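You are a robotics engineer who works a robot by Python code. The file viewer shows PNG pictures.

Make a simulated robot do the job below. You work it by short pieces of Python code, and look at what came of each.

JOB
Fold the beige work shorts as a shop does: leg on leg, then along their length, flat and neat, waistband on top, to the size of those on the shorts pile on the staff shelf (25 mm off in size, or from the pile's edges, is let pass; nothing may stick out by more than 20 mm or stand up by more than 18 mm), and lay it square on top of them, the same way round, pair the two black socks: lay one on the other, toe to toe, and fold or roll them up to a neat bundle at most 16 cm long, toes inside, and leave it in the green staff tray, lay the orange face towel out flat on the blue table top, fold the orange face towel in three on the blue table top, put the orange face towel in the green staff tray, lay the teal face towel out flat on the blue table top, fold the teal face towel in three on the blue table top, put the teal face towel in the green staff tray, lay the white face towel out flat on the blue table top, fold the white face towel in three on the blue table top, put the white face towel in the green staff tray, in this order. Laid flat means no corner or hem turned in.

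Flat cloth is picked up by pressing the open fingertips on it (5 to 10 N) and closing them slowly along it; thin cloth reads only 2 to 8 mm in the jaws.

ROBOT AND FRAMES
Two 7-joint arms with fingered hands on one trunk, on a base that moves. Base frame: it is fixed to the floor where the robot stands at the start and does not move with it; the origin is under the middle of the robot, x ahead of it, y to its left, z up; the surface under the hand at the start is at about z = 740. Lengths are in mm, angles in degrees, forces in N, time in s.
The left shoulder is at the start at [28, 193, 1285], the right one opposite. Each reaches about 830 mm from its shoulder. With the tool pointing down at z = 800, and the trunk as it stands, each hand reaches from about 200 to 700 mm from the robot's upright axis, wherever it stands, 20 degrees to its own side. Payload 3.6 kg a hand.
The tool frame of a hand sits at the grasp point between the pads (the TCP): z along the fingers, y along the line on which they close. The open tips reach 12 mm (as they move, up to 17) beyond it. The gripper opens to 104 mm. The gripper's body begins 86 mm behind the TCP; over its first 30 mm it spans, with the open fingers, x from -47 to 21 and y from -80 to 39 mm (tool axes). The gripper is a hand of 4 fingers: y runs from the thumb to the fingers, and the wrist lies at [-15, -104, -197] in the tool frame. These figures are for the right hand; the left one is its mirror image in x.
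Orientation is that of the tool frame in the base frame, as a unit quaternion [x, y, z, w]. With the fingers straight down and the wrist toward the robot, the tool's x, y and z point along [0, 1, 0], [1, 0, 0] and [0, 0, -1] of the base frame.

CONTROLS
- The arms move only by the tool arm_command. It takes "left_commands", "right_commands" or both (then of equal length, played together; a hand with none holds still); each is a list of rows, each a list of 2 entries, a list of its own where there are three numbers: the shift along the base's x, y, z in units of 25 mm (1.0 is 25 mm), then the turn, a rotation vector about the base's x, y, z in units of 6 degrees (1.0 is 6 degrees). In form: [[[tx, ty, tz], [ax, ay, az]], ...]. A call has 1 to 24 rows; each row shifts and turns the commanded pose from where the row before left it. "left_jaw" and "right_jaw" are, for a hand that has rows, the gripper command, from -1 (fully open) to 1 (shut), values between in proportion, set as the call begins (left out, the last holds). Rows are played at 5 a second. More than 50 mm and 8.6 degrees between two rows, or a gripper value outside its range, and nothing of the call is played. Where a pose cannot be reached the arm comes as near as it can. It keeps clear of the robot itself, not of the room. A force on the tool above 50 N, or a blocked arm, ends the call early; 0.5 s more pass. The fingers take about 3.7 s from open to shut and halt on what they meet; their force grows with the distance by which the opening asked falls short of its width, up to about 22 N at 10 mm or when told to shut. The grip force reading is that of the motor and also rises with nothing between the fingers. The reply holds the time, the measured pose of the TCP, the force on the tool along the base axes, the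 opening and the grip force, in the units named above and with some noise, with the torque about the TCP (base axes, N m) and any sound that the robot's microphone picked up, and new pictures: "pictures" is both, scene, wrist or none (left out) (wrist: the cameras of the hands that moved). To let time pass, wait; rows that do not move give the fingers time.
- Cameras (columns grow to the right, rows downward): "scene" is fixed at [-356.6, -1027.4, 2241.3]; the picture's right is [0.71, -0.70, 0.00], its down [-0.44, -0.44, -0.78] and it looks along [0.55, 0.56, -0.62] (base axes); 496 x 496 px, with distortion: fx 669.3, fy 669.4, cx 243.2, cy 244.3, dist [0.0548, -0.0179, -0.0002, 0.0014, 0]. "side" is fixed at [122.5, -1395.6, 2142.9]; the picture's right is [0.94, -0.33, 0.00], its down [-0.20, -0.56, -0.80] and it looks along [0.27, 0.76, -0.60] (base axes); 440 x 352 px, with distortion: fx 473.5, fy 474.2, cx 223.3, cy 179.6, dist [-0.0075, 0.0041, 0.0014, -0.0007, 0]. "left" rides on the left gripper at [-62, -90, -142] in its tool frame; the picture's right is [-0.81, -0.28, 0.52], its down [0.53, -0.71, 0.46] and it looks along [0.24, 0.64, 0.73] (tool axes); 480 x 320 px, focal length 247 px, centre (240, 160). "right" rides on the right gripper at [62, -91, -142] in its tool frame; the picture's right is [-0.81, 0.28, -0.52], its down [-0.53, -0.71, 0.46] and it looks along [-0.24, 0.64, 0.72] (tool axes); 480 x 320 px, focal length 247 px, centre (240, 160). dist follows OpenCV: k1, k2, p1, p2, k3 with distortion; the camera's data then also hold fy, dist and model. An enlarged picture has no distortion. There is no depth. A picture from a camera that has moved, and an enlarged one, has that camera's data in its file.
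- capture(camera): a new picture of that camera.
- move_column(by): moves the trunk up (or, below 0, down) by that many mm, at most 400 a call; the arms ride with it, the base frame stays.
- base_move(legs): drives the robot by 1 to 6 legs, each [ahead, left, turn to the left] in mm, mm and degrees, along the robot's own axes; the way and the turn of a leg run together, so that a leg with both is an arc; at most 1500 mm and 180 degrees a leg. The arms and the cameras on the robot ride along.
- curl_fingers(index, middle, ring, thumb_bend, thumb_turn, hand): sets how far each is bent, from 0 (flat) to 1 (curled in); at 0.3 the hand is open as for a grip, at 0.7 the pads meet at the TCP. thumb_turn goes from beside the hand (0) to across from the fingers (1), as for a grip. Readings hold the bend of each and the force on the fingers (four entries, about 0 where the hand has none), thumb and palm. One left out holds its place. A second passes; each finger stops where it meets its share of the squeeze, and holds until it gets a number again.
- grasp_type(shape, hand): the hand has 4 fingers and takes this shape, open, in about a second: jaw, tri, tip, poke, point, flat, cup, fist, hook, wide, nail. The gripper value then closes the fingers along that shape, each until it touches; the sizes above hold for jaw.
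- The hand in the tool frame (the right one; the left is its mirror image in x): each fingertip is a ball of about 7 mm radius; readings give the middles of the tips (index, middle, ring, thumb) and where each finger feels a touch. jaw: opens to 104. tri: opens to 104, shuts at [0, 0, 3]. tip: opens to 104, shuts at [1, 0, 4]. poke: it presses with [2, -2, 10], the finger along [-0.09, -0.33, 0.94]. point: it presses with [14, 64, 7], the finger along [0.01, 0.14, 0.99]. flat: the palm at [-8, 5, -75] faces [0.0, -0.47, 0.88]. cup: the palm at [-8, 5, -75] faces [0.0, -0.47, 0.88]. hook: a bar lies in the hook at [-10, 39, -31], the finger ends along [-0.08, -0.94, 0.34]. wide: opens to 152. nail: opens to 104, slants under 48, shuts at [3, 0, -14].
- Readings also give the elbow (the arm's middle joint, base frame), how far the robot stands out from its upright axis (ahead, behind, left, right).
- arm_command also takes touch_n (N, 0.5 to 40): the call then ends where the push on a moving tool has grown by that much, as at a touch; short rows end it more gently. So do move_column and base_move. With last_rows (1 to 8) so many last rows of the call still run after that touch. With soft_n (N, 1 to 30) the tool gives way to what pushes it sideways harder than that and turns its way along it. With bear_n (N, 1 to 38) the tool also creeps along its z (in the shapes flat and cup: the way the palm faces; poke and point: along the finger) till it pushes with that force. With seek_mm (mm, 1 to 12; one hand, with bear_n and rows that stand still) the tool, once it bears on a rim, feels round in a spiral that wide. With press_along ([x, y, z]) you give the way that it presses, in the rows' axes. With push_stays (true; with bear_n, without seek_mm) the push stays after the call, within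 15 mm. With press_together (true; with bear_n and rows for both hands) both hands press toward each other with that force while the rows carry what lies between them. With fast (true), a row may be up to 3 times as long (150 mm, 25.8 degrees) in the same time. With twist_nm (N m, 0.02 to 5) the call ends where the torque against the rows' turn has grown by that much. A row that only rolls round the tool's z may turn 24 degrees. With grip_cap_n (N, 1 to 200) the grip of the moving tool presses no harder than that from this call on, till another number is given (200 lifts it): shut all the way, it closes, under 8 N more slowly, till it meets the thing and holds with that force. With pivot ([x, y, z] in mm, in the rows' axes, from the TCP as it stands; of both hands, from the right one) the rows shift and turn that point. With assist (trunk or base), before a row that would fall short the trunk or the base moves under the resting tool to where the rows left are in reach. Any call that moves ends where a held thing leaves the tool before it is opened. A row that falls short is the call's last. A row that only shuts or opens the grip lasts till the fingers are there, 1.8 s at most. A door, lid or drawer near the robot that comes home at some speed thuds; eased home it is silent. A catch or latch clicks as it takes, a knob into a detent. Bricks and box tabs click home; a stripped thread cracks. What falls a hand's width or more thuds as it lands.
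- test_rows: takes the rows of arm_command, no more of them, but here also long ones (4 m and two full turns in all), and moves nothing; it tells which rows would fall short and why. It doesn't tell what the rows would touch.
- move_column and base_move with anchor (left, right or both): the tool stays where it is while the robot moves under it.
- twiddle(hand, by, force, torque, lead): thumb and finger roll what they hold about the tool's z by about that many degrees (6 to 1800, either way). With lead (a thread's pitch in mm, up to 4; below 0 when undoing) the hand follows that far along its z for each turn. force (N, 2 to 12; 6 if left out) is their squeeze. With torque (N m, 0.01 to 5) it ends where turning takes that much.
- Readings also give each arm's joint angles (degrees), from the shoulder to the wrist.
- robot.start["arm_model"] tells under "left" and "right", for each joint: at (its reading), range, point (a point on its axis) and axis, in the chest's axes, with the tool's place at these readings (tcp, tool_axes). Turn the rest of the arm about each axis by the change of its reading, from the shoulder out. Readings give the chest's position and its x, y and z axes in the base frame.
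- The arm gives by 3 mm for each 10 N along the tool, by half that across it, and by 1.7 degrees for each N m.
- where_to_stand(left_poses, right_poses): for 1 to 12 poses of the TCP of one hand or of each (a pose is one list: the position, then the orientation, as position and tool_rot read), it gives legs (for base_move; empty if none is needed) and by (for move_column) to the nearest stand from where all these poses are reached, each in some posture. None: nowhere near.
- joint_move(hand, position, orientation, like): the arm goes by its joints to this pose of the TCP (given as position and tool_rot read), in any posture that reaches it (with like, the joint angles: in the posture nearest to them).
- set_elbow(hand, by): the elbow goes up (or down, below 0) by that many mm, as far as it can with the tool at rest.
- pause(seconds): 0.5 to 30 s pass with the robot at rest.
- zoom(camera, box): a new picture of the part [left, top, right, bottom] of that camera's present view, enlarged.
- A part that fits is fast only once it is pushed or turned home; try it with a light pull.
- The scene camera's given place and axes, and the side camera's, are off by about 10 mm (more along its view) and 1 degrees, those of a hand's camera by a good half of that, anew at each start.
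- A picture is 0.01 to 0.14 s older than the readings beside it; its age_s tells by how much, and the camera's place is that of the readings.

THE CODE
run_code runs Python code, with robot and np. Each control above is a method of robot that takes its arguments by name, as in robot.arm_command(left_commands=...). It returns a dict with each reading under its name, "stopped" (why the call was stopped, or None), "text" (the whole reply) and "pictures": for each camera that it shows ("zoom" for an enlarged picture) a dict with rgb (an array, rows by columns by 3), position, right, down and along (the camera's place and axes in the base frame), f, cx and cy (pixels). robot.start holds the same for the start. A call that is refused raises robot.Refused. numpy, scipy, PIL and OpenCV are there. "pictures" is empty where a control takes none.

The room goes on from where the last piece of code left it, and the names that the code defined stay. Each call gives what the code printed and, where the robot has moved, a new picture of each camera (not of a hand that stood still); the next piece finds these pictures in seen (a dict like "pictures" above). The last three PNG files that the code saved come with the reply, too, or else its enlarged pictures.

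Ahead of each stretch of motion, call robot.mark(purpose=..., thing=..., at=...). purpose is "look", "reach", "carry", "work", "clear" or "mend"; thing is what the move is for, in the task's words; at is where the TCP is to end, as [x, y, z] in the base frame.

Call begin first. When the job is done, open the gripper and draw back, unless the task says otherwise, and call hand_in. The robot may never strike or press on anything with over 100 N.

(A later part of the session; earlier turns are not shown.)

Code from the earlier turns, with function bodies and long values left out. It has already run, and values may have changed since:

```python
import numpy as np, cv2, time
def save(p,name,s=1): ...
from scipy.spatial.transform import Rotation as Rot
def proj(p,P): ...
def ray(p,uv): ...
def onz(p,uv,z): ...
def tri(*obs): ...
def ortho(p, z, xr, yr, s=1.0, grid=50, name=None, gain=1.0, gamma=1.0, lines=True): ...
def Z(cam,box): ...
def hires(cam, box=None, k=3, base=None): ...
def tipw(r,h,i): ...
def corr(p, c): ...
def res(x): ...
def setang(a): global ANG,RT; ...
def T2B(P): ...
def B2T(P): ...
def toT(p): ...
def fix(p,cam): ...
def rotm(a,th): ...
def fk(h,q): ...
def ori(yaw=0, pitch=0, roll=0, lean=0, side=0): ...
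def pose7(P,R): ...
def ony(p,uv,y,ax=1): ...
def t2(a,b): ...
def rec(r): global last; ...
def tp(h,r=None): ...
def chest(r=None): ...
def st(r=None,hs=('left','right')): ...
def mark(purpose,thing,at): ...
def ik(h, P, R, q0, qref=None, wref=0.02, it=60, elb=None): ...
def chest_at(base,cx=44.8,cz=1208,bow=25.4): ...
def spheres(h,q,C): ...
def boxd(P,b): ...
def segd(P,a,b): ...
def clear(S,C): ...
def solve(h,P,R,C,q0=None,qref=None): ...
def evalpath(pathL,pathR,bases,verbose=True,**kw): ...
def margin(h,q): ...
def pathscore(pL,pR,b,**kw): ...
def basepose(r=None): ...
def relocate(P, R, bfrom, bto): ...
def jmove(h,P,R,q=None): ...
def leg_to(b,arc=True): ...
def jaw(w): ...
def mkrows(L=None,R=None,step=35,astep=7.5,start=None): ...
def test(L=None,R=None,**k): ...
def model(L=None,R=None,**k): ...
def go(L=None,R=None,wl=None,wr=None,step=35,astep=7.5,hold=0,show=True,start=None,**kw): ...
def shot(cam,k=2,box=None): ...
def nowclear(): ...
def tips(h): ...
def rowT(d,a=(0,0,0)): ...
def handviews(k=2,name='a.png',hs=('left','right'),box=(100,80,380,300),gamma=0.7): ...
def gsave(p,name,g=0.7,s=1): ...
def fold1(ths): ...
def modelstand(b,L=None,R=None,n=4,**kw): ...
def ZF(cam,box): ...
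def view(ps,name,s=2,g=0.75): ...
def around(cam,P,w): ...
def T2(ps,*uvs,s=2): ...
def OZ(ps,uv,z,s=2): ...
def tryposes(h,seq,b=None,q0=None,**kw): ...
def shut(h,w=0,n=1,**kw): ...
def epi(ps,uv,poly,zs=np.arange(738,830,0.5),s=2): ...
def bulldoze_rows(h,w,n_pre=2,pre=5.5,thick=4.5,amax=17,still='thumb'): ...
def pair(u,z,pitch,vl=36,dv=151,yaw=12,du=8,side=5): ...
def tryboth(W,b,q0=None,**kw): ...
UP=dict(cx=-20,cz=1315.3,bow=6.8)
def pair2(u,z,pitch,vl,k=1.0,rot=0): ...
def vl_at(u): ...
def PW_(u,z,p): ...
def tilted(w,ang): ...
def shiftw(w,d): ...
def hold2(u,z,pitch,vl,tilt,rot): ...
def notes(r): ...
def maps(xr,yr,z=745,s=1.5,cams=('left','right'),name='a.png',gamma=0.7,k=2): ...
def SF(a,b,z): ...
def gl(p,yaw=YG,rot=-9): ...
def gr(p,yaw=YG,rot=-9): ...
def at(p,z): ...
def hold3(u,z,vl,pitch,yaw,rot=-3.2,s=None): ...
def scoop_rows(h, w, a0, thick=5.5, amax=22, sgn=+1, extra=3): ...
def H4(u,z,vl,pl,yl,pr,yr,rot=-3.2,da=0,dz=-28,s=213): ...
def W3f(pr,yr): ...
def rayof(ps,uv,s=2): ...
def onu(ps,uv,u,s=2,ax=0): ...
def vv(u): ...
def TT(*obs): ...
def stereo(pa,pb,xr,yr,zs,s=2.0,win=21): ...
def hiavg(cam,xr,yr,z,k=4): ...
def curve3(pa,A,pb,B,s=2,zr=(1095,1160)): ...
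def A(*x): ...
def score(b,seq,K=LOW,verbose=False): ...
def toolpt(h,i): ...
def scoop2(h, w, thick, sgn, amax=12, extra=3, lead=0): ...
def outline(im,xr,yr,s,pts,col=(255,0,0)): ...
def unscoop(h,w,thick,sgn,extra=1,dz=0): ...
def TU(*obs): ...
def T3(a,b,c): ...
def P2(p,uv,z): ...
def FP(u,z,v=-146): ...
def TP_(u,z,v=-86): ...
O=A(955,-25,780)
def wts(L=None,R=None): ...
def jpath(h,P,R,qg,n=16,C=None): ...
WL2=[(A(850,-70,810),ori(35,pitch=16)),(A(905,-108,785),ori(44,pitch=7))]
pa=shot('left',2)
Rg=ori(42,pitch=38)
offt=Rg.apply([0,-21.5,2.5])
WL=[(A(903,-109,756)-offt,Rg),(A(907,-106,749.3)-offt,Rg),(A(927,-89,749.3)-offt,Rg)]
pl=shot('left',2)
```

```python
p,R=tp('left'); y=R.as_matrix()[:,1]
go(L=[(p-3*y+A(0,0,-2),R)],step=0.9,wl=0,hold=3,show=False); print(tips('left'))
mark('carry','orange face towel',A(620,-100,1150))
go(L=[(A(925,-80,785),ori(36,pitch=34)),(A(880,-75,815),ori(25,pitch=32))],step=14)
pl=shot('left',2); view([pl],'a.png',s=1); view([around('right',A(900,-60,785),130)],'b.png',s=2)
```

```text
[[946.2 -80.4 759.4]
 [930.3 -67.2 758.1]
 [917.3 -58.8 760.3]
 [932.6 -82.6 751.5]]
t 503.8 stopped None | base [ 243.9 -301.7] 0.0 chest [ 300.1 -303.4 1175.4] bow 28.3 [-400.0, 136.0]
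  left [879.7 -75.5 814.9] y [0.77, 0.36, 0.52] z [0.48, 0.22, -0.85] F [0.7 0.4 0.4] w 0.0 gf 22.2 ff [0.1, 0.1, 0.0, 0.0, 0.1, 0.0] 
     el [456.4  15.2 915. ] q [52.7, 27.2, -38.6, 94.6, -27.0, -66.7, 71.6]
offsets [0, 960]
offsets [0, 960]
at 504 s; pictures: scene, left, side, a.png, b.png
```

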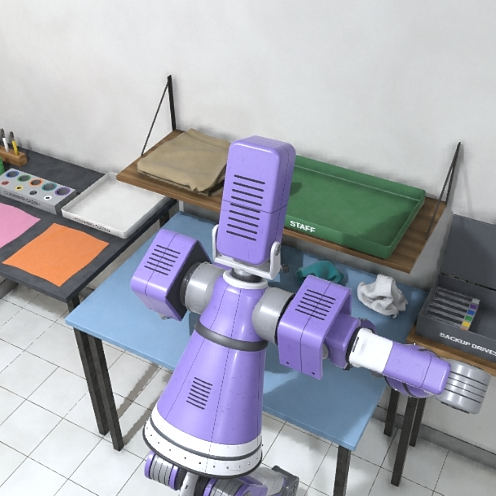

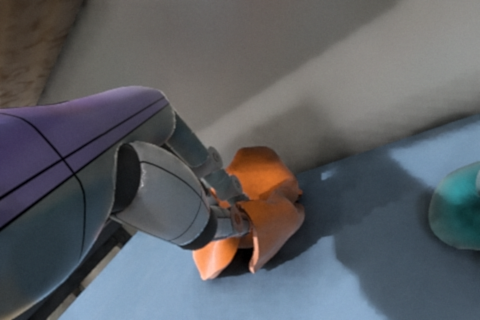

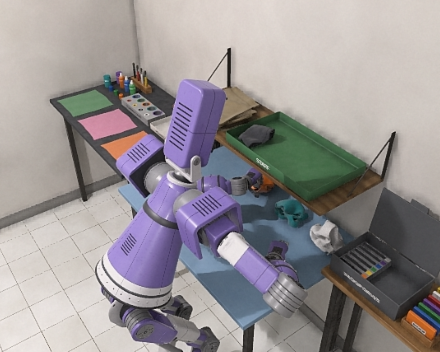

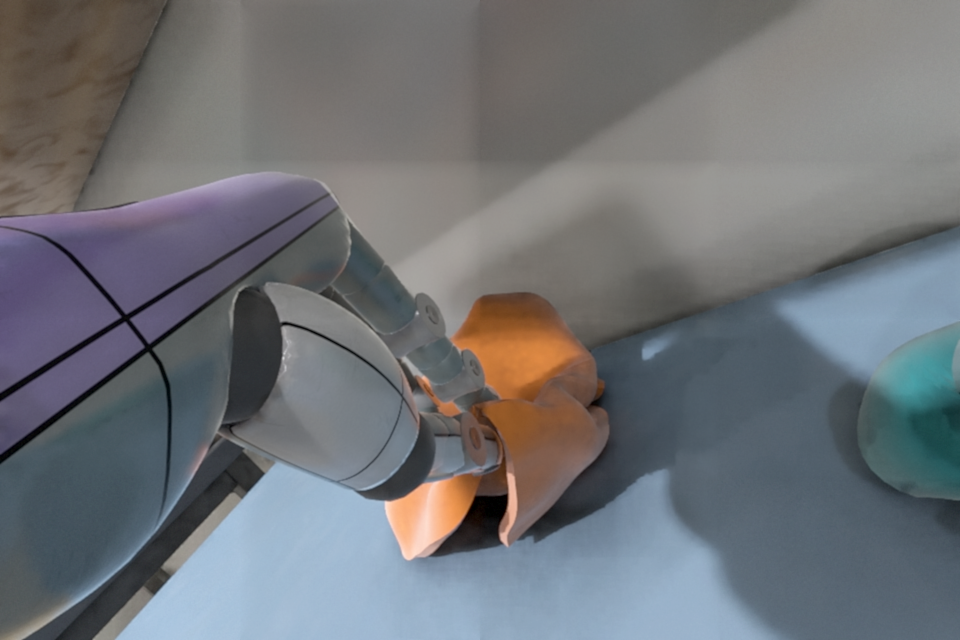

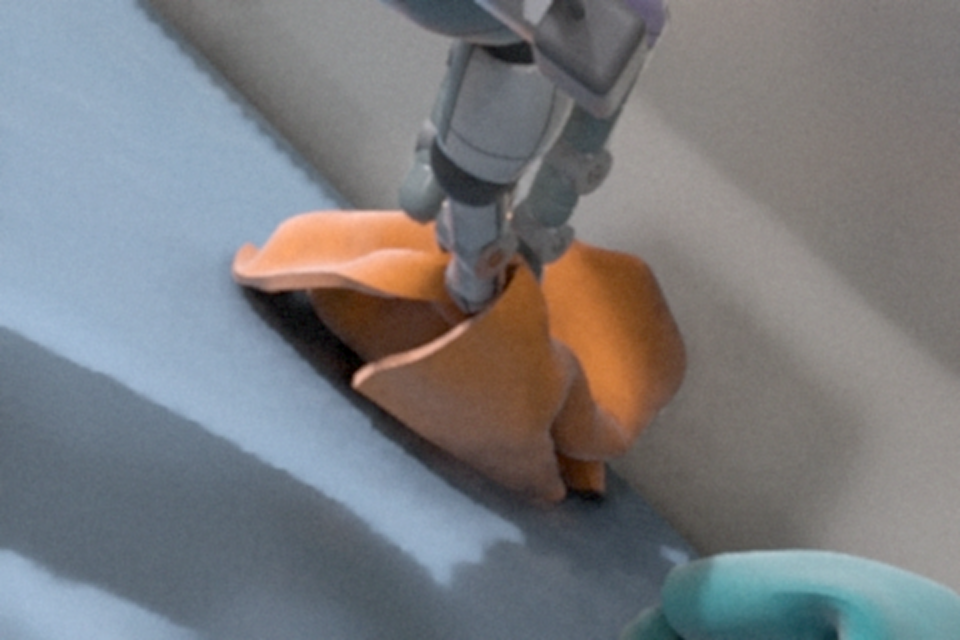

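```python
r=rec(robot.base_move(legs=[leg_to([70,-200,0])])); print(notes(r))
r=rec(robot.move_column(by=31)); print(notes(r)); st()
WL=[(A(640,-40,930),ori(10,pitch=32)),(A(600,-130,1150),ori(-10,pitch=35))]
model(L=WL)
pl=shot('left',2); view([pl],'a.png',s=1); view([around('side',A(760,0,785),130)],'b.png',s=2)
```

```text
[]
[]
t 507.2 stopped None | base [  73.1 -204.4] -0.1 chest [ 117.5 -201.2 1207.3] bow 25.5 [-430.0, 106.0]
  left [703.   29.  844.3] y [0.77, 0.37, 0.52] z [0.47, 0.22, -0.85] F [0.4 0.6 0.6] w 0.0 gf 22.0 ff [0.0, 0.1, 0.0, 0.0, 0.0, 0.1] 
     el [242.8   7.3 905. ] q [40.4, 3.8, -9.8, 92.4, -37.3, -51.7, 45.3]
  right [ 432.8 -389.3  879.5] y [0.75, 0.51, 0.43] z [0.35, 0.25, -0.9] F [0.9 0.2 1.2] w 51.7 gf 0.1 ff [0.0, 0.1, 0.1, 0.0, 0.0, 0.0] 
     el [ 155.9 -704.4 1169. ] q [26.3, 88.5, -49.9, 138.5, 142.1, 22.5, -81.0]
model left env (51, 'shelf', 9, 5) body 92 err 0 jm 9 q [65.0, 2.0, -18.0, 135.0, 2.0, -101.0, 14.0]
offsets [0, 960]
offsets [0, 880]
at 508 s; pictures: scene, right, left, side, a.png, b.png
```

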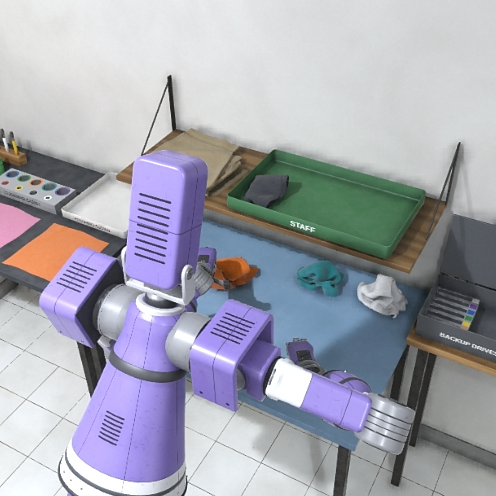

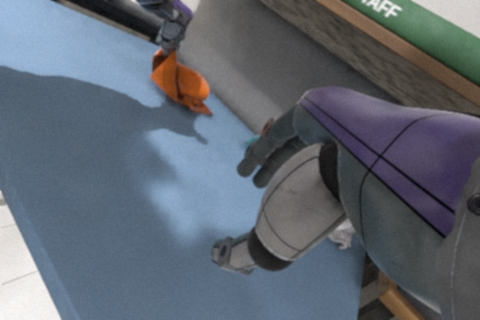

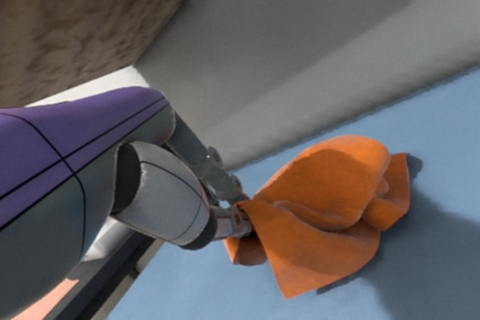

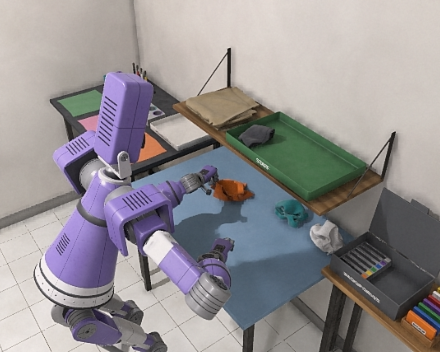

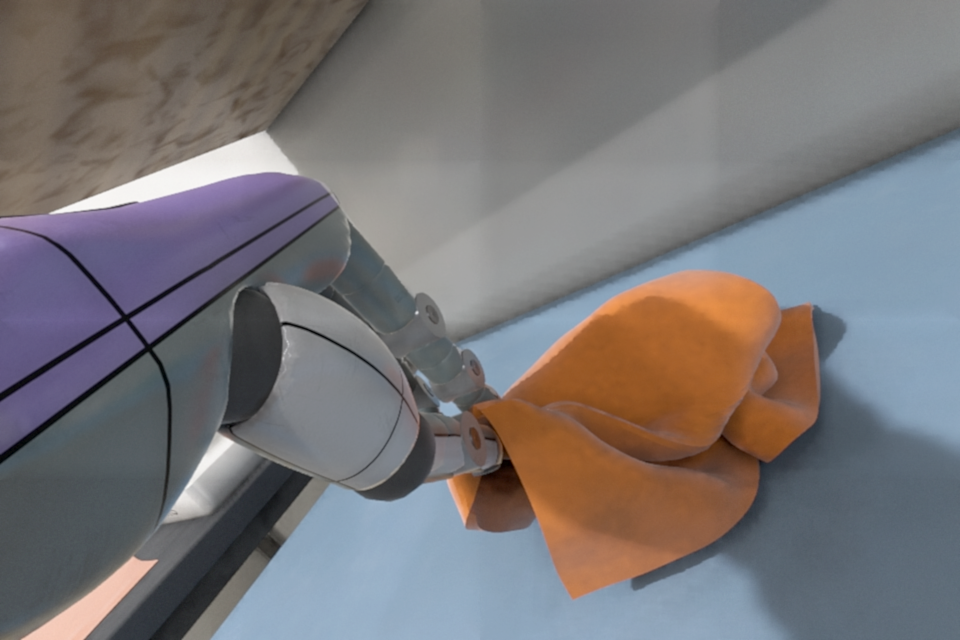

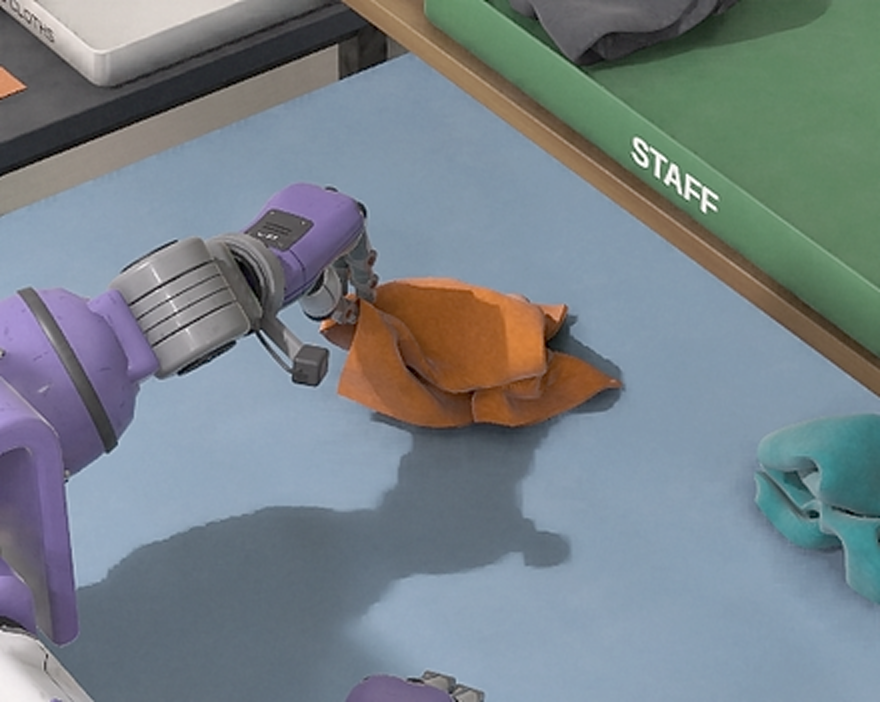

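```python
r=rec(robot.base_move(legs=[leg_to([-30,-204,0])])); print(notes(r))
r=rec(robot.move_column(by=106)); print(notes(r))
WL=[(A(570,-50,1060),ori(5,pitch=33)),(A(540,-130,1175),ori(-15,pitch=35))]
model(L=WL)
go(L=WL,step=24)
st(hs=['right'])
rec(robot.pause(seconds=1.0))
Hc=A(540,-130,1000)
ps=around('side',Hc,170); pc=around('scene',Hc,220); pl=shot('left',2); pr=shot('right',2)
view([ps],'a.png',s=2); view([pc],'b.png',s=2); view([pl,pr],'c.png',s=1)
```

```text
[]
[]
model left env (93, 'shelf', 9, 1) body 66 err 0 jm 16 q [39.0, 1.0, -11.0, 112.0, 8.0, -71.0, 2.0]
t 514.5 stopped None | base [ -31.5 -204.6] 0.5 chest [ -47.9 -201.7 1315.5] bow 6.7 [-536.0, 0.0]
  left [ 540.2 -129.4 1177.2] y [0.79, -0.21, 0.57] z [0.56, -0.14, -0.82] F [1.2 0.7 0.7] w 0.0 gf 22.1 ff [0.0, 0.1, 0.1, 0.0, 0.1, 0.1] 
     el [ 175.9   62.3 1087. ] q [43.9, 15.1, -23.4, 111.5, 11.9, -68.2, 18.7]
t 514.5 stopped None | base [ -31.5 -204.6] 0.5 chest [ -47.9 -201.7 1315.5] bow 6.7 [-536.0, 0.0]
  right [ 330.6 -389.   985.3] y [0.74, 0.51, 0.42] z [0.35, 0.25, -0.91] F [ 1.  -0.   0.7] w 51.7 gf 0.1 ff [0.1, 0.0, 0.0, 0.1, 0.0, 0.0] 
     el [  22.2 -696.9 1251. ] q [37.7, 80.5, -70.9, 128.7, 164.0, 17.6, -98.7]
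offsets [0, 880]
offsets [0, 992]
offsets [0, 960, 1920]
at 519 s; pictures: scene, right, left, side, a.png, b.png, c.png
```

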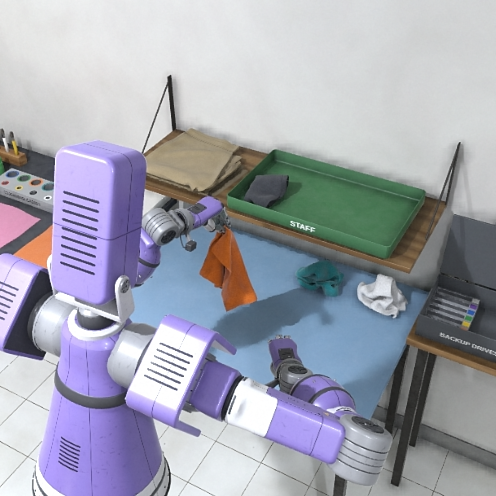

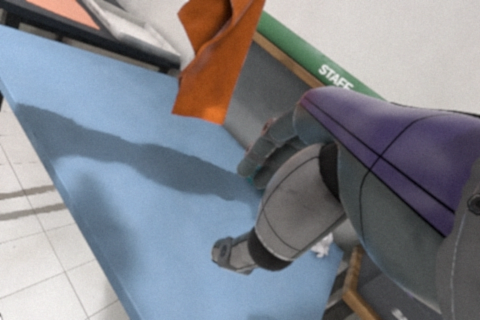

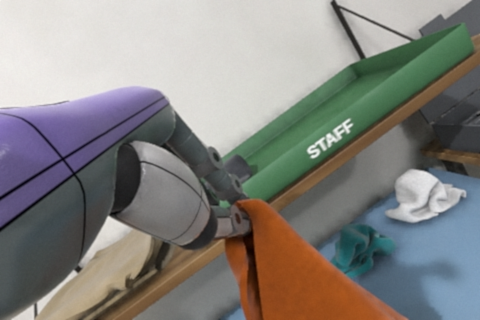

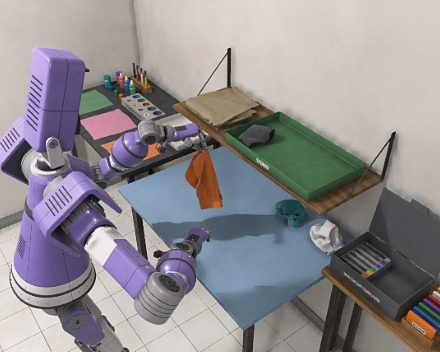

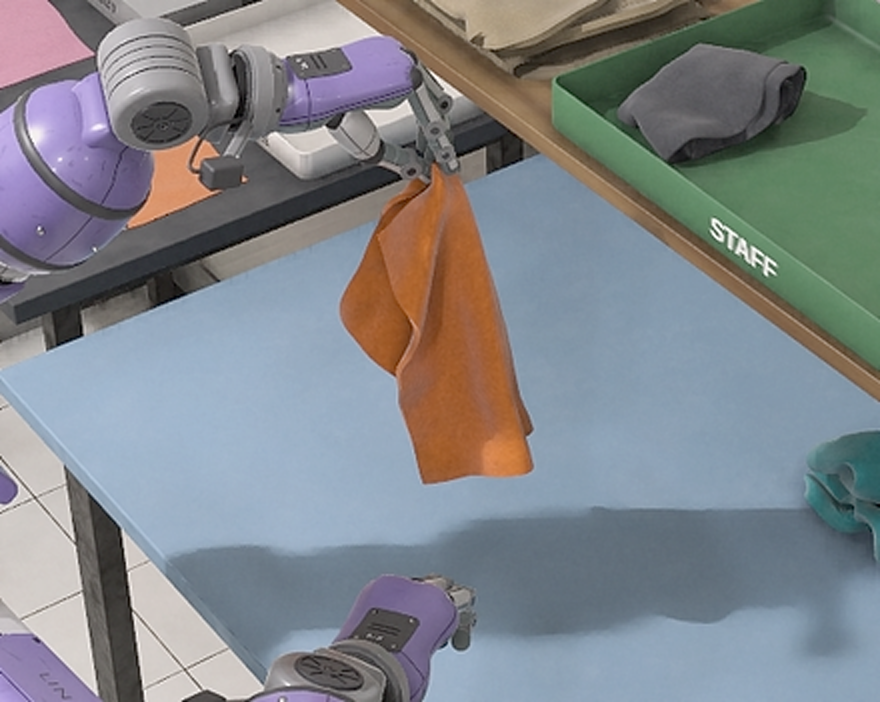

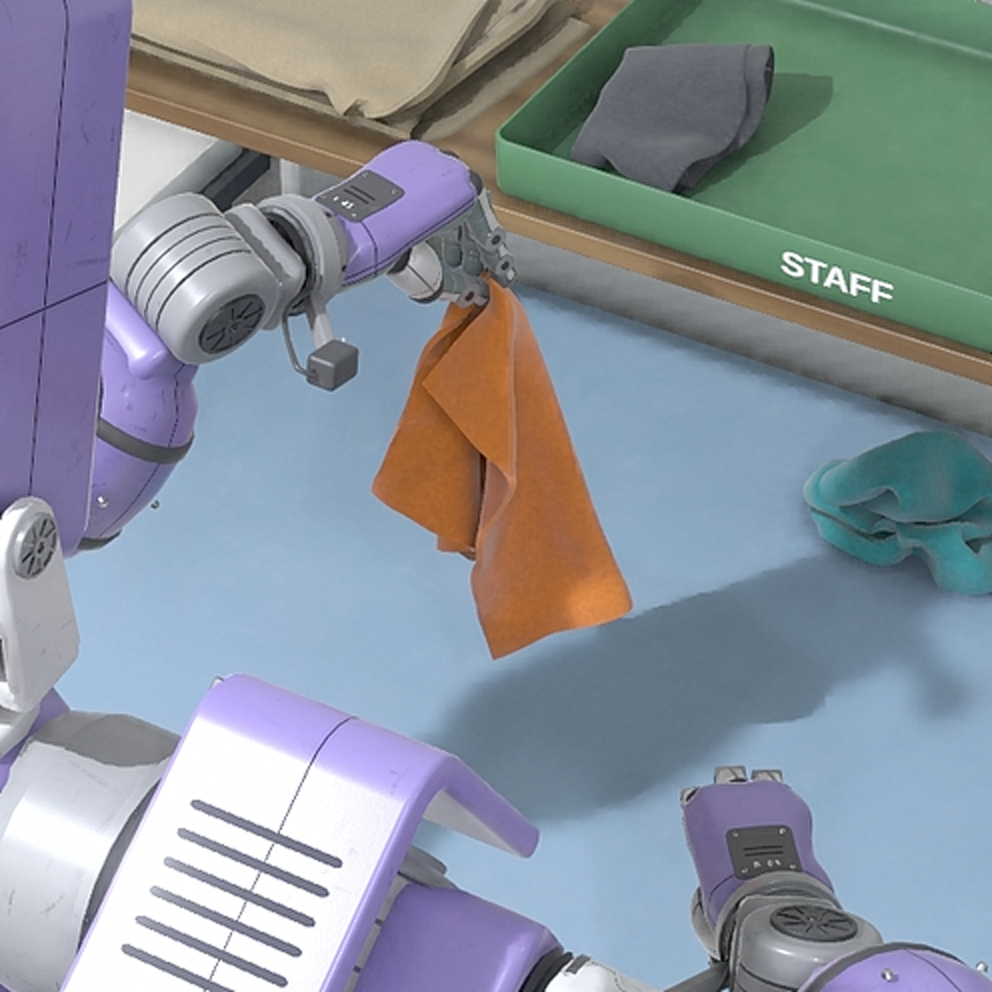

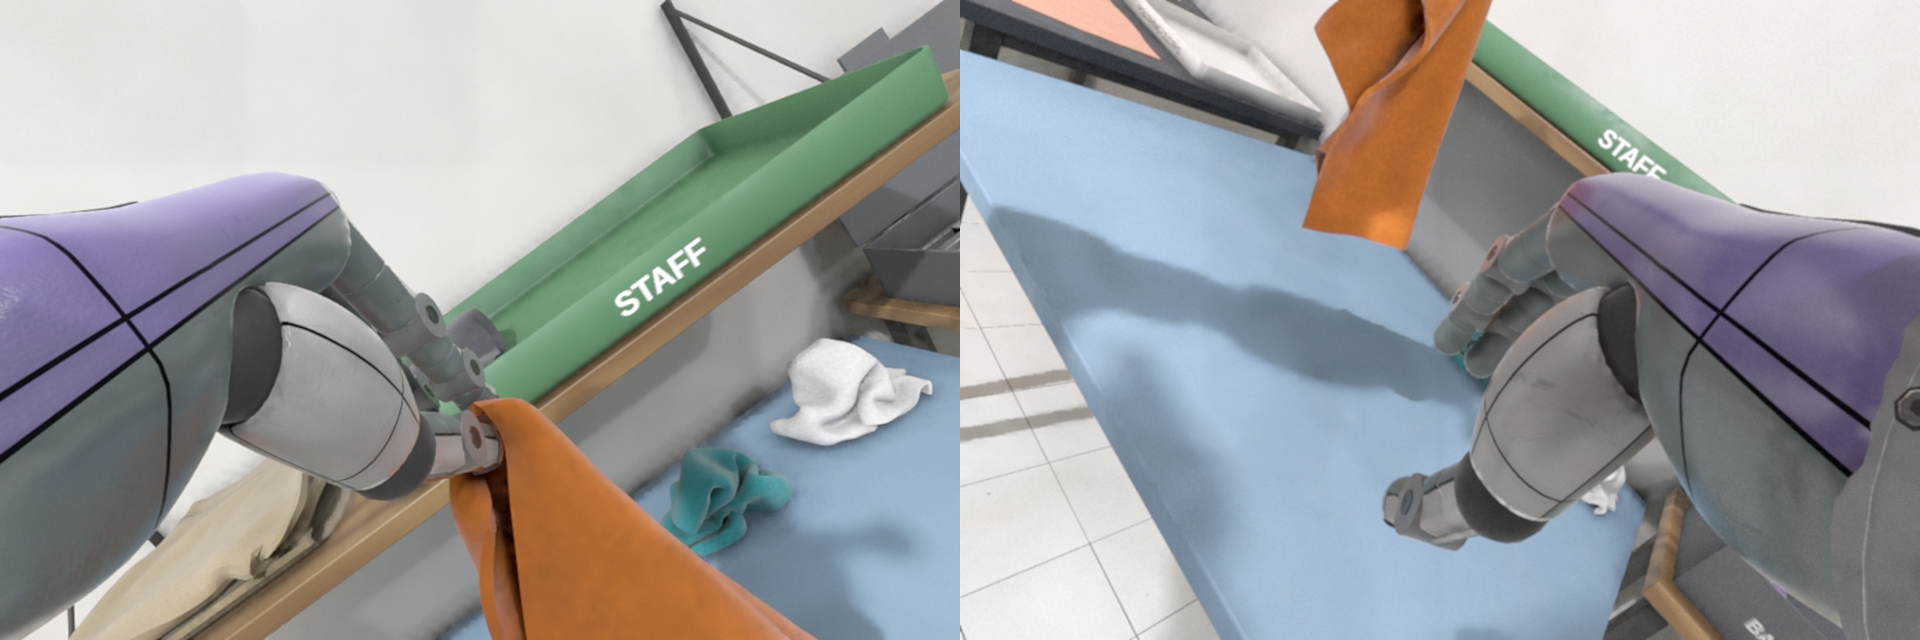

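```python
def T4(s=None,c=None,l=None,r=None):
    o=[]
    if s: o.append((ps,(s[0]/2,s[1]/2)))
    if c: o.append((pc,(c[0]/2,c[1]/2)))
    if l: o.append((pl,l))
    if r: o.append((pr,r))
    return TU(*o)
cA=T4((377,235),(424,383)); cB=T4((341,312),(372,488),None,(356,28)); cD=T4((424,484),(495,659),None,(343,228)); e=T4((533,470),(632,611),None,(446,249))
print('A',cA,'\nB',cB,'\nD',cD,'\ne',e); P=tp('left')[0]
print(np.linalg.norm(cA[0]-P),np.linalg.norm(cB[0]-P),np.linalg.norm(cA[0]-cD[0]),np.linalg.norm(cD[0]-P))
ps=around('side',A(520,-120,1090),74); pc=around('scene',A(520,-120,1090),100)
view([ps],'a.png',s=2); view([pc],'b.png',s=2)
```

```text
A (array([ 498. , -108.5, 1116.4]), array([0.4, 0.4])) 
B (array([ 483.3,  -74.1, 1031.1]), array([0.7, 1. , 1.1])) 
D (array([ 512.9, -137.6,  887. ]), array([1.2, 1.4, 1. ])) 
e (array([ 562.4, -211.2,  924.8]), array([1.9, 2.3, 1.4]))
76.72834888215304 166.06617398365916 231.7178888217309 291.3955709510682
offsets [0, 880]
offsets [0, 992]
at 519 s; pictures: a.png, b.png
```

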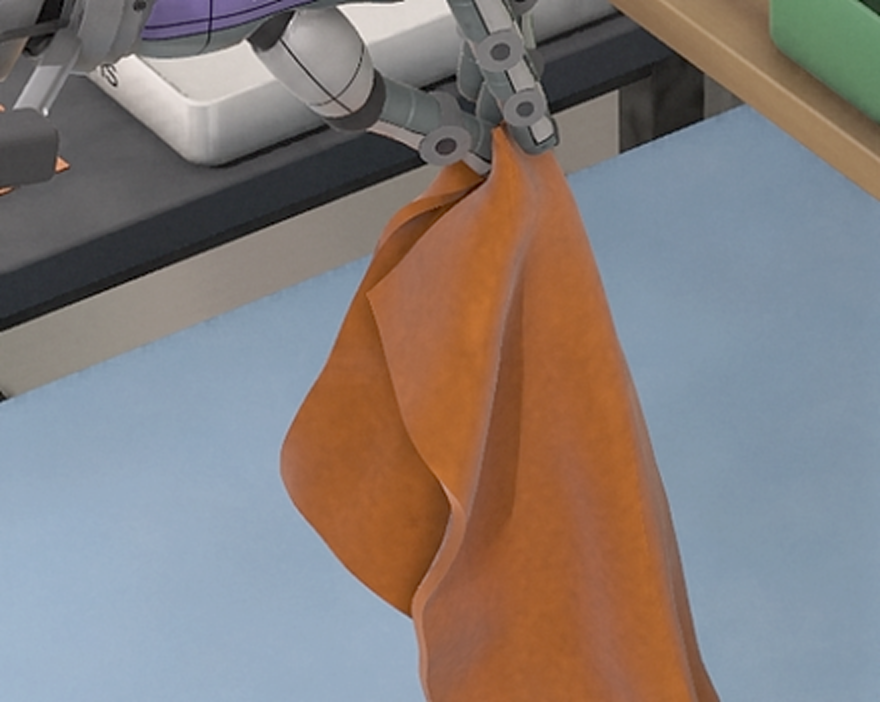

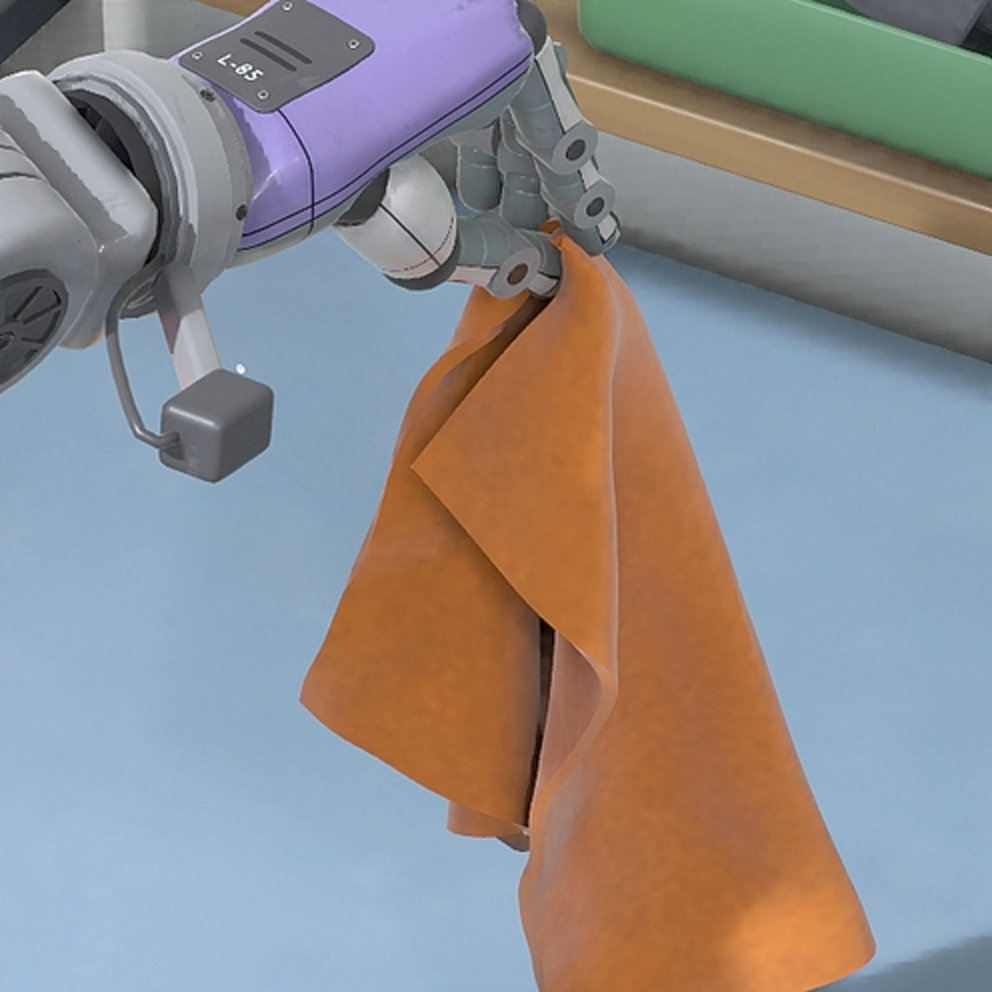

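```python
def hsk(h,az,el=0,roll=0):
    a,e=np.radians([az,el]); z=A(np.cos(a)*np.cos(e),np.sin(a)*np.cos(e),np.sin(e)); y=A(np.sin(a),-np.cos(a),0)*(1 if h=='right' else -1)
    y=Rot.from_rotvec(z*np.radians(roll)).apply(y)
    return Rot.from_matrix(np.column_stack([np.cross(y,z),y,z]))
Lp=(A(590,-185,1150),ori(40,pitch=12))
for az in (35,50):
    Rr=hsk('right',az,5); B=A(515,-200,1005); z=Rr.as_matrix()[:,2]
    print(score([-31.5,-204.6,0.5],[(Lp,(B-80*z,Rr)),(Lp,(B+22*z,Rr))],UP,True))
Rr=hsk('right',45,5); Ppre=A(515,-215,1005)-110*Rr.as_matrix()[:,2]
q1=jpath('right',Ppre,Rr,[20,20,-40,110,-30,-40,0])
model(L=[Lp])
```

```text
l e0 [71, -20, -21, 53, -34, -96, 58] ('tray', 7, 164) b98 | r e0 [-3, -13, -9, 94, 41, 13, 37] ('table', 7, 195) b-73 | arms 129
l e0 [71, -20, -21, 53, -34, -96, 58] ('tray', 7, 164) b98 | r e0 [15, -20, -8, 74, 41, 18, 34] ('table', 5, 188) b-27 | arms 116
{'e': 0, 'env': 164, 'body': -73, 'jm': 3, 'arms': 116}
l e0 [71, -20, -21, 53, -34, -96, 58] ('tray', 7, 164) b98 | r e0 [4, 7, -17, 93, 48, 7, 51] ('table', 6, 193) b12 | arms 162
l e0 [71, -20, -21, 53, -34, -96, 58] ('tray', 7, 164) b98 | r e0 [17, -5, -18, 77, 43, 8, 47] ('table', 5, 186) b14 | arms 120
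{'e': 0, 'env': 164, 'body': 12, 'jm': 3, 'arms': 120}
q0 [ 38.  81. -71. 129. 164.  18. -99.] q1 [ -4.   4. -10.  99.  31.   7.  64.] e 0
(193, 'table', -10, [431, -334, 980]) body -10
[[344, -395, 1028], [383, -324, 1060], [410, -285, 1089], [431, -280, 1094], [443, -301, 1060], [431, -334, 980]]
model left env (96, 'tray', 9, 7) body 102 err 0 jm 6 q [72.0, -17.0, -28.0, 54.0, -27.0, -98.0, 61.0]
at 519 s; pictures: none, as the robot has not moved
```

```python
def nulls(h,P,R,C=None):
    C=chest() if C is None else C; seen_=[]
    for q3 in (-100,-75,-50,-25,0,25):
        for q5,q6,q7 in ((0,-40,40),(60,30,30),(-90,-40,120),(120,-40,-60),(120,40,-60)):
            q0=np.array([30,35,q3,100,q5,q6,q7],float)
            q,e=solve(h,P,R,C,q0,q0)
            if e<1.5 and not any(np.abs(q-s).max()<14 for s in seen_):
                seen_.append(q); S=spheres(h,q,C); cl,bd=clear(S,C); print(np.round(q).astype(int).tolist(),'el',np.round(S[0][2]).astype(int).tolist(),cl[0],cl[2],'b',bd,'m',round(margin(h,q)))
Rr=hsk('right',45,0); nulls('right',A(515,-205,1005),Rr)
```

```text
[10, -14, -7, 86, 17, -1, 60] el [17, -315, 1013] shelf 181 b -35 m 9
[38, 24, -68, 86, 119, 50, 14] el [135, -495, 1065] shelf 181 b 135 m 45
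[10, -12, -9, 86, 126, 2, -48] el [18, -323, 1011] shelf 181 b -30 m 11
[28, 19, -54, 87, 113, 40, 7] el [101, -473, 1038] shelf 181 b 102 m 42
[20, 12, -40, 86, 107, 30, 1] el [68, -440, 1018] shelf 181 b 65 m 35
[13, 0, -23, 87, -77, -15, 169] el [35, -383, 1006] shelf 181 b 13 m 3
[10, -15, -6, 86, 51, -2, 24] el [16, -311, 1014] shelf 181 b -37 m 8
[10, -10, -11, 87, -69, -4, 150] el [20, -334, 1009] shelf 181 b -23 m 13
at 519 s; pictures: none, as the robot has not moved
```

```python
for az,el,roll in ((40,-40,0),(55,-35,0),(40,-25,0),(40,-40,-15)):
    Rr=hsk('right',az,el,roll); print(az,el,roll,np.round(Rr.as_matrix()[:,1],2)); nulls('right',A(515,-215,1005),Rr)
```

```text
40 -40 0 [ 0.6 -0.8 -0. ]
[31, 10, -40, 100, -20, -71, 112] el [121, -428, 1039] shelf 177 b 95 m 33
[35, 14, -46, 100, 163, 73, -62] el [136, -447, 1051] shelf 177 b 114 m 1
[22, -4, -25, 100, -26, -64, 94] el [81, -359, 1021] shelf 177 b 35 m 19
[26, 3, -32, 100, 157, 68, -77] el [99, -394, 1027] shelf 177 b 64 m 7
[17, -19, -12, 100, -31, -56, 78] el [54, -289, 1029] shelf 177 b -14 m 4
[20, -9, -20, 100, 152, 61, -91] el [71, -335, 1021] shelf 177 b 17 m 12
55 -35 0 [ 0.8 -0.6  0. ]
[29, 17, -37, 101, -4, -53, 102] el [110, -469, 1041] shelf 168 b 106 m 40
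[51, 32, -69, 101, -4, -55, 135] el [174, -537, 1120] shelf 168 b 179 m 37
[22, 4, -22, 101, -4, -52, 82] el [79, -406, 1019] shelf 168 b 55 m 27
[37, 25, -50, 101, -4, -54, 117] el [138, -507, 1072] shelf 168 b 143 m 43
[18, -8, -11, 101, -3, -51, 64] el [61, -346, 1016] shelf 168 b 14 m 15
40 -25 0 [ 0.6 -0.8 -0. ]
[20, 5, -31, 99, -31, -50, 117] el [66, -405, 1014] shelf 181 b 45 m 28
[51, 28, -77, 99, 159, 68, -20] el [180, -512, 1111] shelf 181 b 165 m 5
[36, 22, -57, 99, -27, -62, 144] el [133, -486, 1060] shelf 181 b 129 m 28
[29, 16, -46, 99, 151, 57, -46] el [106, -460, 1038] shelf 181 b 100 m 13
[15, -5, -21, 99, -31, -43, 103] el [43, -355, 1010] shelf 181 b 4 m 18
[39, 23, -61, 99, 154, 63, -32] el [144, -494, 1070] shelf 181 b 140 m 10
[20, 5, -31, 99, 149, 50, -62] el [67, -407, 1015] shelf 181 b 47 m 15
[11, -17, -10, 99, -27, -37, 85] el [25, -296, 1020] shelf 181 b -37 m 6
[14, -8, -18, 99, 150, 42, -81] el [37, -340, 1011] shelf 181 b -7 m 14
40 -40 -15 [ 0.8 -0.6  0.2]
[29, 14, -42, 101, -22, -60, 105] el [112, -450, 1038] shelf 171 b 98 m 37
[44, 25, -63, 101, -17, -67, 125] el [162, -499, 1087] shelf 171 b 155 m 43
[39, 22, -55, 101, 161, 65, -62] el [145, -486, 1068] shelf 171 b 137 m 3
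[20, -1, -25, 101, -25, -53, 84] el [69, -378, 1015] shelf 171 b 34 m 22
[15, -16, -11, 101, -25, -45, 64] el [42, -304, 1021] shelf 171 b -19 m 7
[28, 12, -39, 101, 157, 59, -78] el [104, -440, 1032] shelf 171 b 88 m 7
[19, -3, -23, 101, 154, 51, -98] el [64, -368, 1014] shelf 171 b 26 m 10
at 519 s; pictures: none, as the robot has not moved
```

```python
QN={'left':[40,35,-40,90,0,-50,50],'right':[40,35,-40,90,0,-50,50]}
Rr=hsk('right',44,-30,-8); z=Rr.as_matrix()[:,2]
for Lp in ((A(590,-170,1150),ori(45,pitch=12)),(A(585,-190,1150),ori(40,pitch=15)),(A(585,-140,1150),ori(45,pitch=12))):
    B=Lp[0]+A(-75,-22,-146)
    print(score([-31.5,-204.6,0.5],[(Lp,(B-80*z,Rr)),(Lp,(B+22*z,Rr))],UP,True))
Lp=(A(590,-165,1150),ori(45,pitch=12)); B=Lp[0]+A(-75,-22,-146)
Ppre=B-100*z+A(10,-50,-10); print(Ppre)
q1=jpath('right',Ppre,Rr,[30,25,-50,110,-15,-58,120])
```

```text
l e0 [78, -11, -41, 50, -12, -102, 71] ('tray', 7, 162) b104 | r e0 [11, 4, -22, 117, -19, -52, 88] ('shelf', 7, 296) b16 | arms 49
l e0 [78, -11, -41, 50, -12, -102, 71] ('tray', 7, 162) b104 | r e0 [19, -7, -22, 91, -30, -39, 94] ('shelf', 7, 235) b18 | arms 78
{'e': 0, 'env': 162, 'body': 16, 'jm': 12, 'arms': 49}
l e0 [75, -12, -43, 55, -14, -101, 69] ('tray', 7, 169) b107 | r e0 [9, 6, -20, 119, -15, -51, 86] ('shelf', 7, 301) b20 | arms 40
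l e0 [75, -12, -43, 55, -14, -101, 69] ('tray', 7, 169) b107 | r e0 [18, -5, -21, 94, -26, -39, 91] ('shelf', 7, 240) b16 | arms 68
{'e': 0, 'env': 169, 'body': 16, 'jm': 11, 'arms': 40}
l e0 [75, -6, -41, 59, -12, -104, 68] ('tray', 7, 166) b117 | r e0 [11, 1, -26, 115, -24, -53, 90] ('shelf', 7, 301) b7 | arms 43
l e0 [75, -6, -41, 59, -12, -104, 68] ('tray', 7, 166) b117 | r e0 [20, -9, -26, 89, -35, -40, 100] ('shelf', 7, 240) b16 | arms 71
{'e': 0, 'env': 166, 'body': 7, 'jm': 11, 'arms': 43}
[ 462.7 -297.2 1044. ]
q0 [ 38.  81. -71. 129. 164.  18. -99.] q1 [ 24.  38. -43. 120. -16. -57. 124.] e 0
(220, 'shelf', 126, [456, -340, 1054]) body 126
[[344, -395, 1028], [330, -306, 1063], [309, -254, 1052], [331, -243, 1018], [397, -272, 1010], [456, -340, 1054]]
at 519 s; pictures: none, as the robot has not moved
```

```python
Lp=(A(590,-160,1140),ori(48,pitch=10))
mark('work','orange face towel',Lp[0])
model(L=[Lp],step=15,astep=5)
go(L=[Lp],step=15,astep=5,hold=4)
Hc=A(560,-180,1020)
ps=around('side',Hc,110); pc=around('scene',Hc,150); pl=shot('left',2); pr=shot('right',2)
view([ps],'a.png',s=2); view([pc],'b.png',s=2); view([pl,pr],'c.png',s=1)
```

```text
model left env (93, 'tray', 9, 13) body 101 err 0 jm 6 q [74.0, -17.0, -26.0, 49.0, -28.0, -101.0, 66.0]
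t 522.4 stopped None | base [ -31.5 -204.5] 0.5 chest [ -48.7 -201.7 1316. ] bow 6.5 [-536.0, 0.0]
  left [ 589.3 -161.  1141. ] y [0.66, 0.73, 0.17] z [0.12, 0.12, -0.98] F [-0.   0.3 -0.5] w 0.0 gf 21.8 ff [0.0, 0.0, 0.0, 0.0, 0.0, 0.0] 
     el [ 269.7  -72.  1247. ] q [80.4, -7.8, -50.4, 49.4, 0.1, -103.5, 78.3]
offsets [0, 880]
offsets [0, 992]
offsets [0, 960, 1920]
at 527 s; pictures: scene, left, side, a.png, b.png, c.png
```

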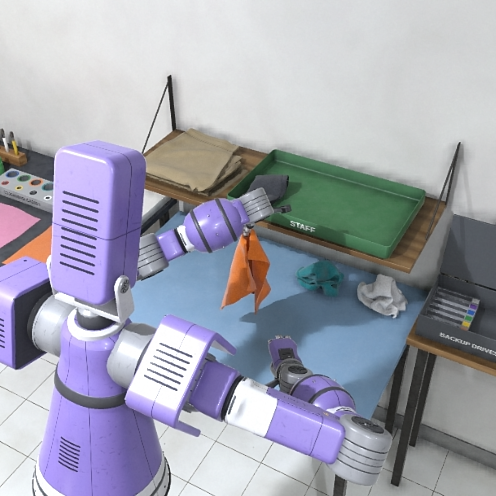

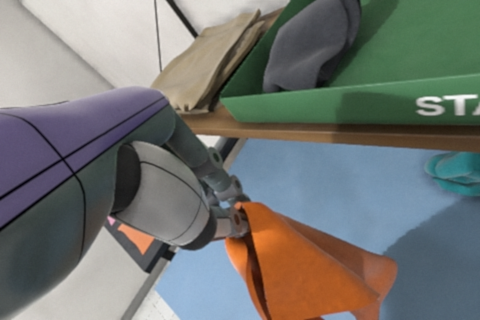

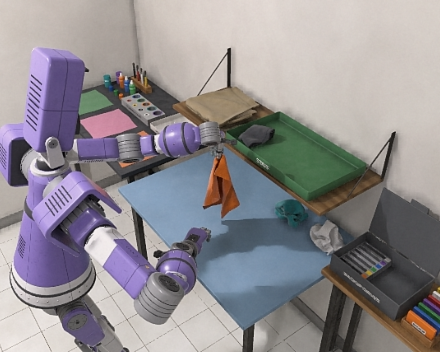

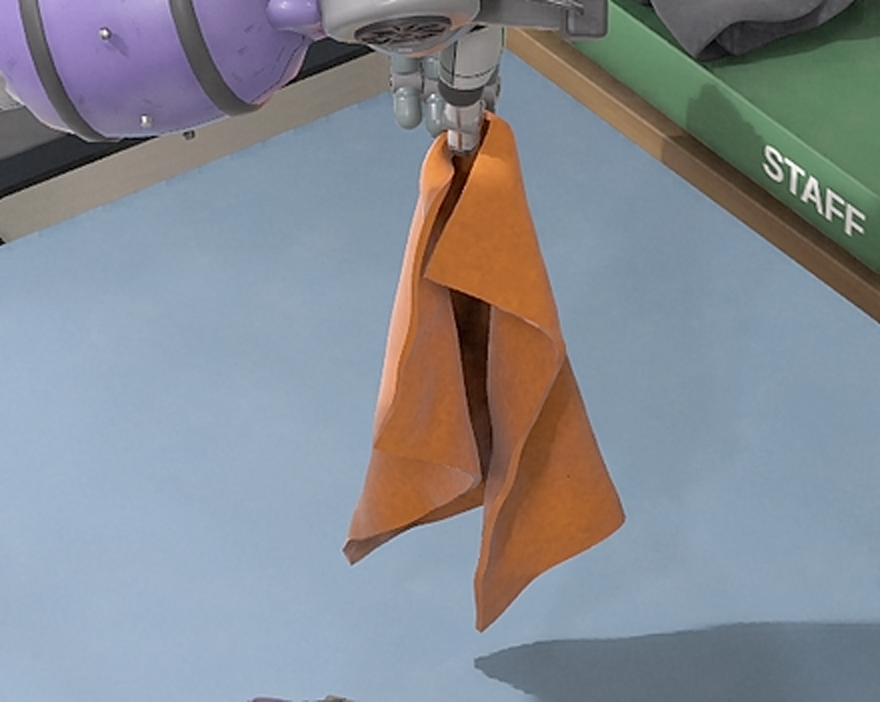

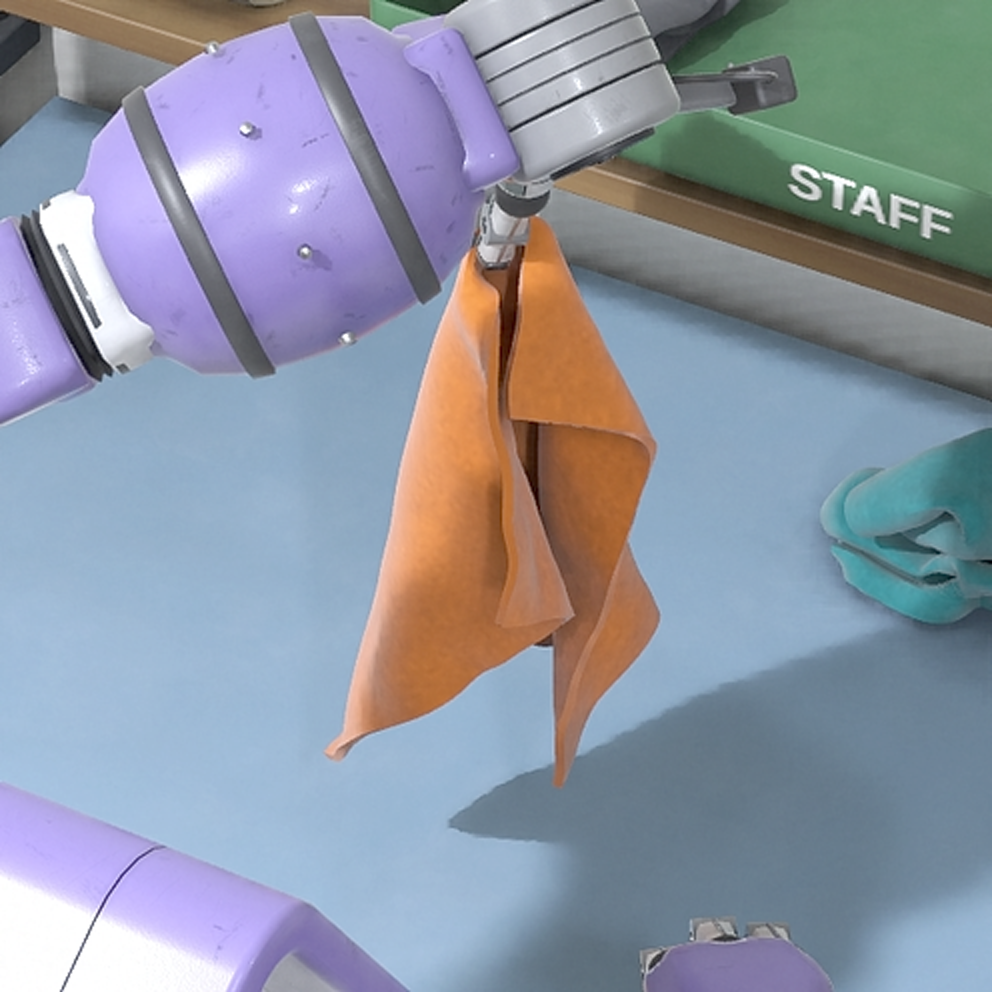

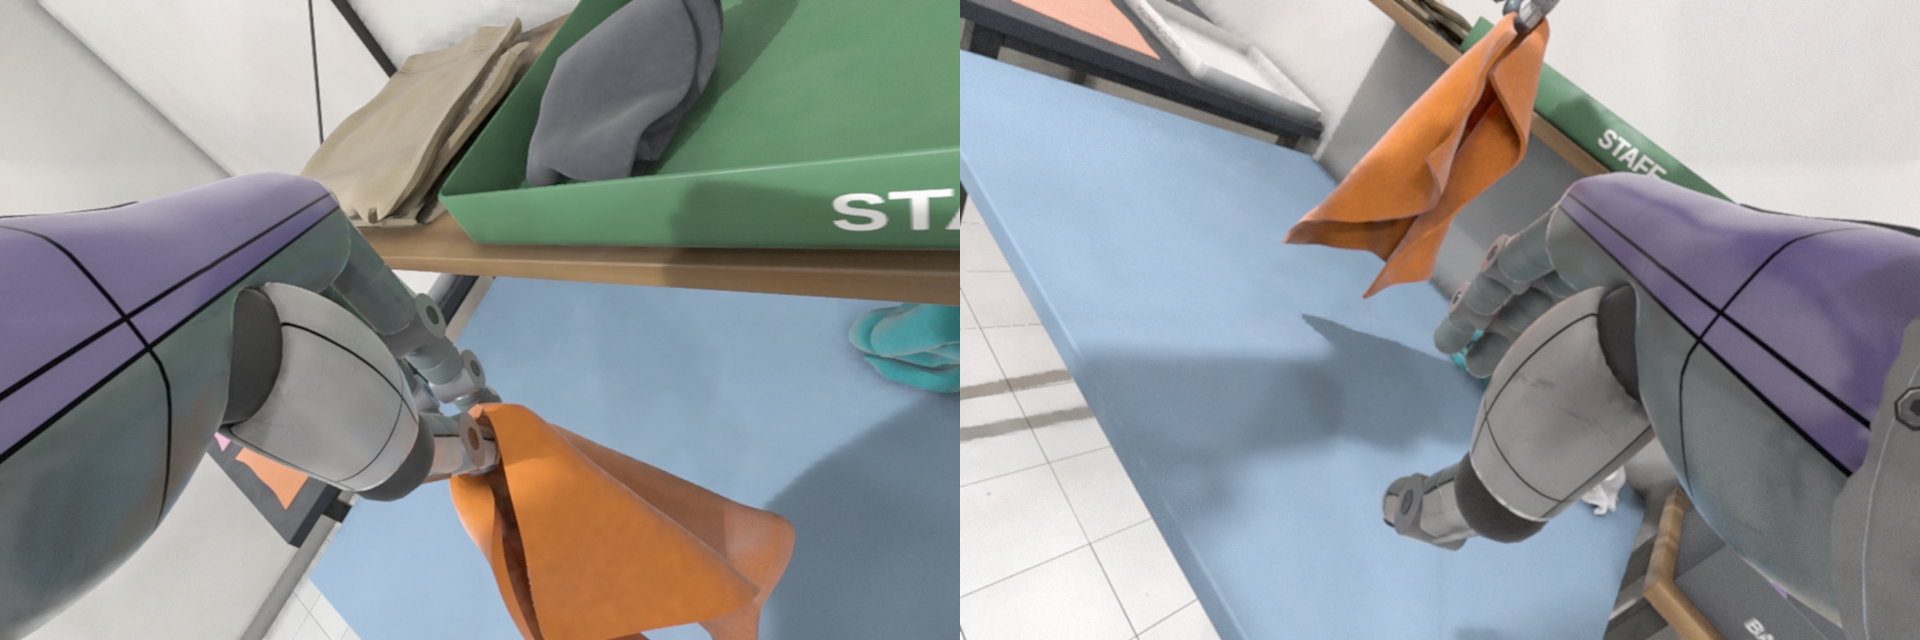

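```python
ps=around('side',Hc,110); pc=around('scene',Hc,150); pr=around('right',A(560,-175,1000),240)
view([ps],'a.png',s=2); view([pc],'b.png',s=2); view([pr],'c.png',s=2)
```

```text
offsets [0, 880]
offsets [0, 992]
offsets [0, 960]
at 527 s; pictures: a.png, b.png, c.png
```

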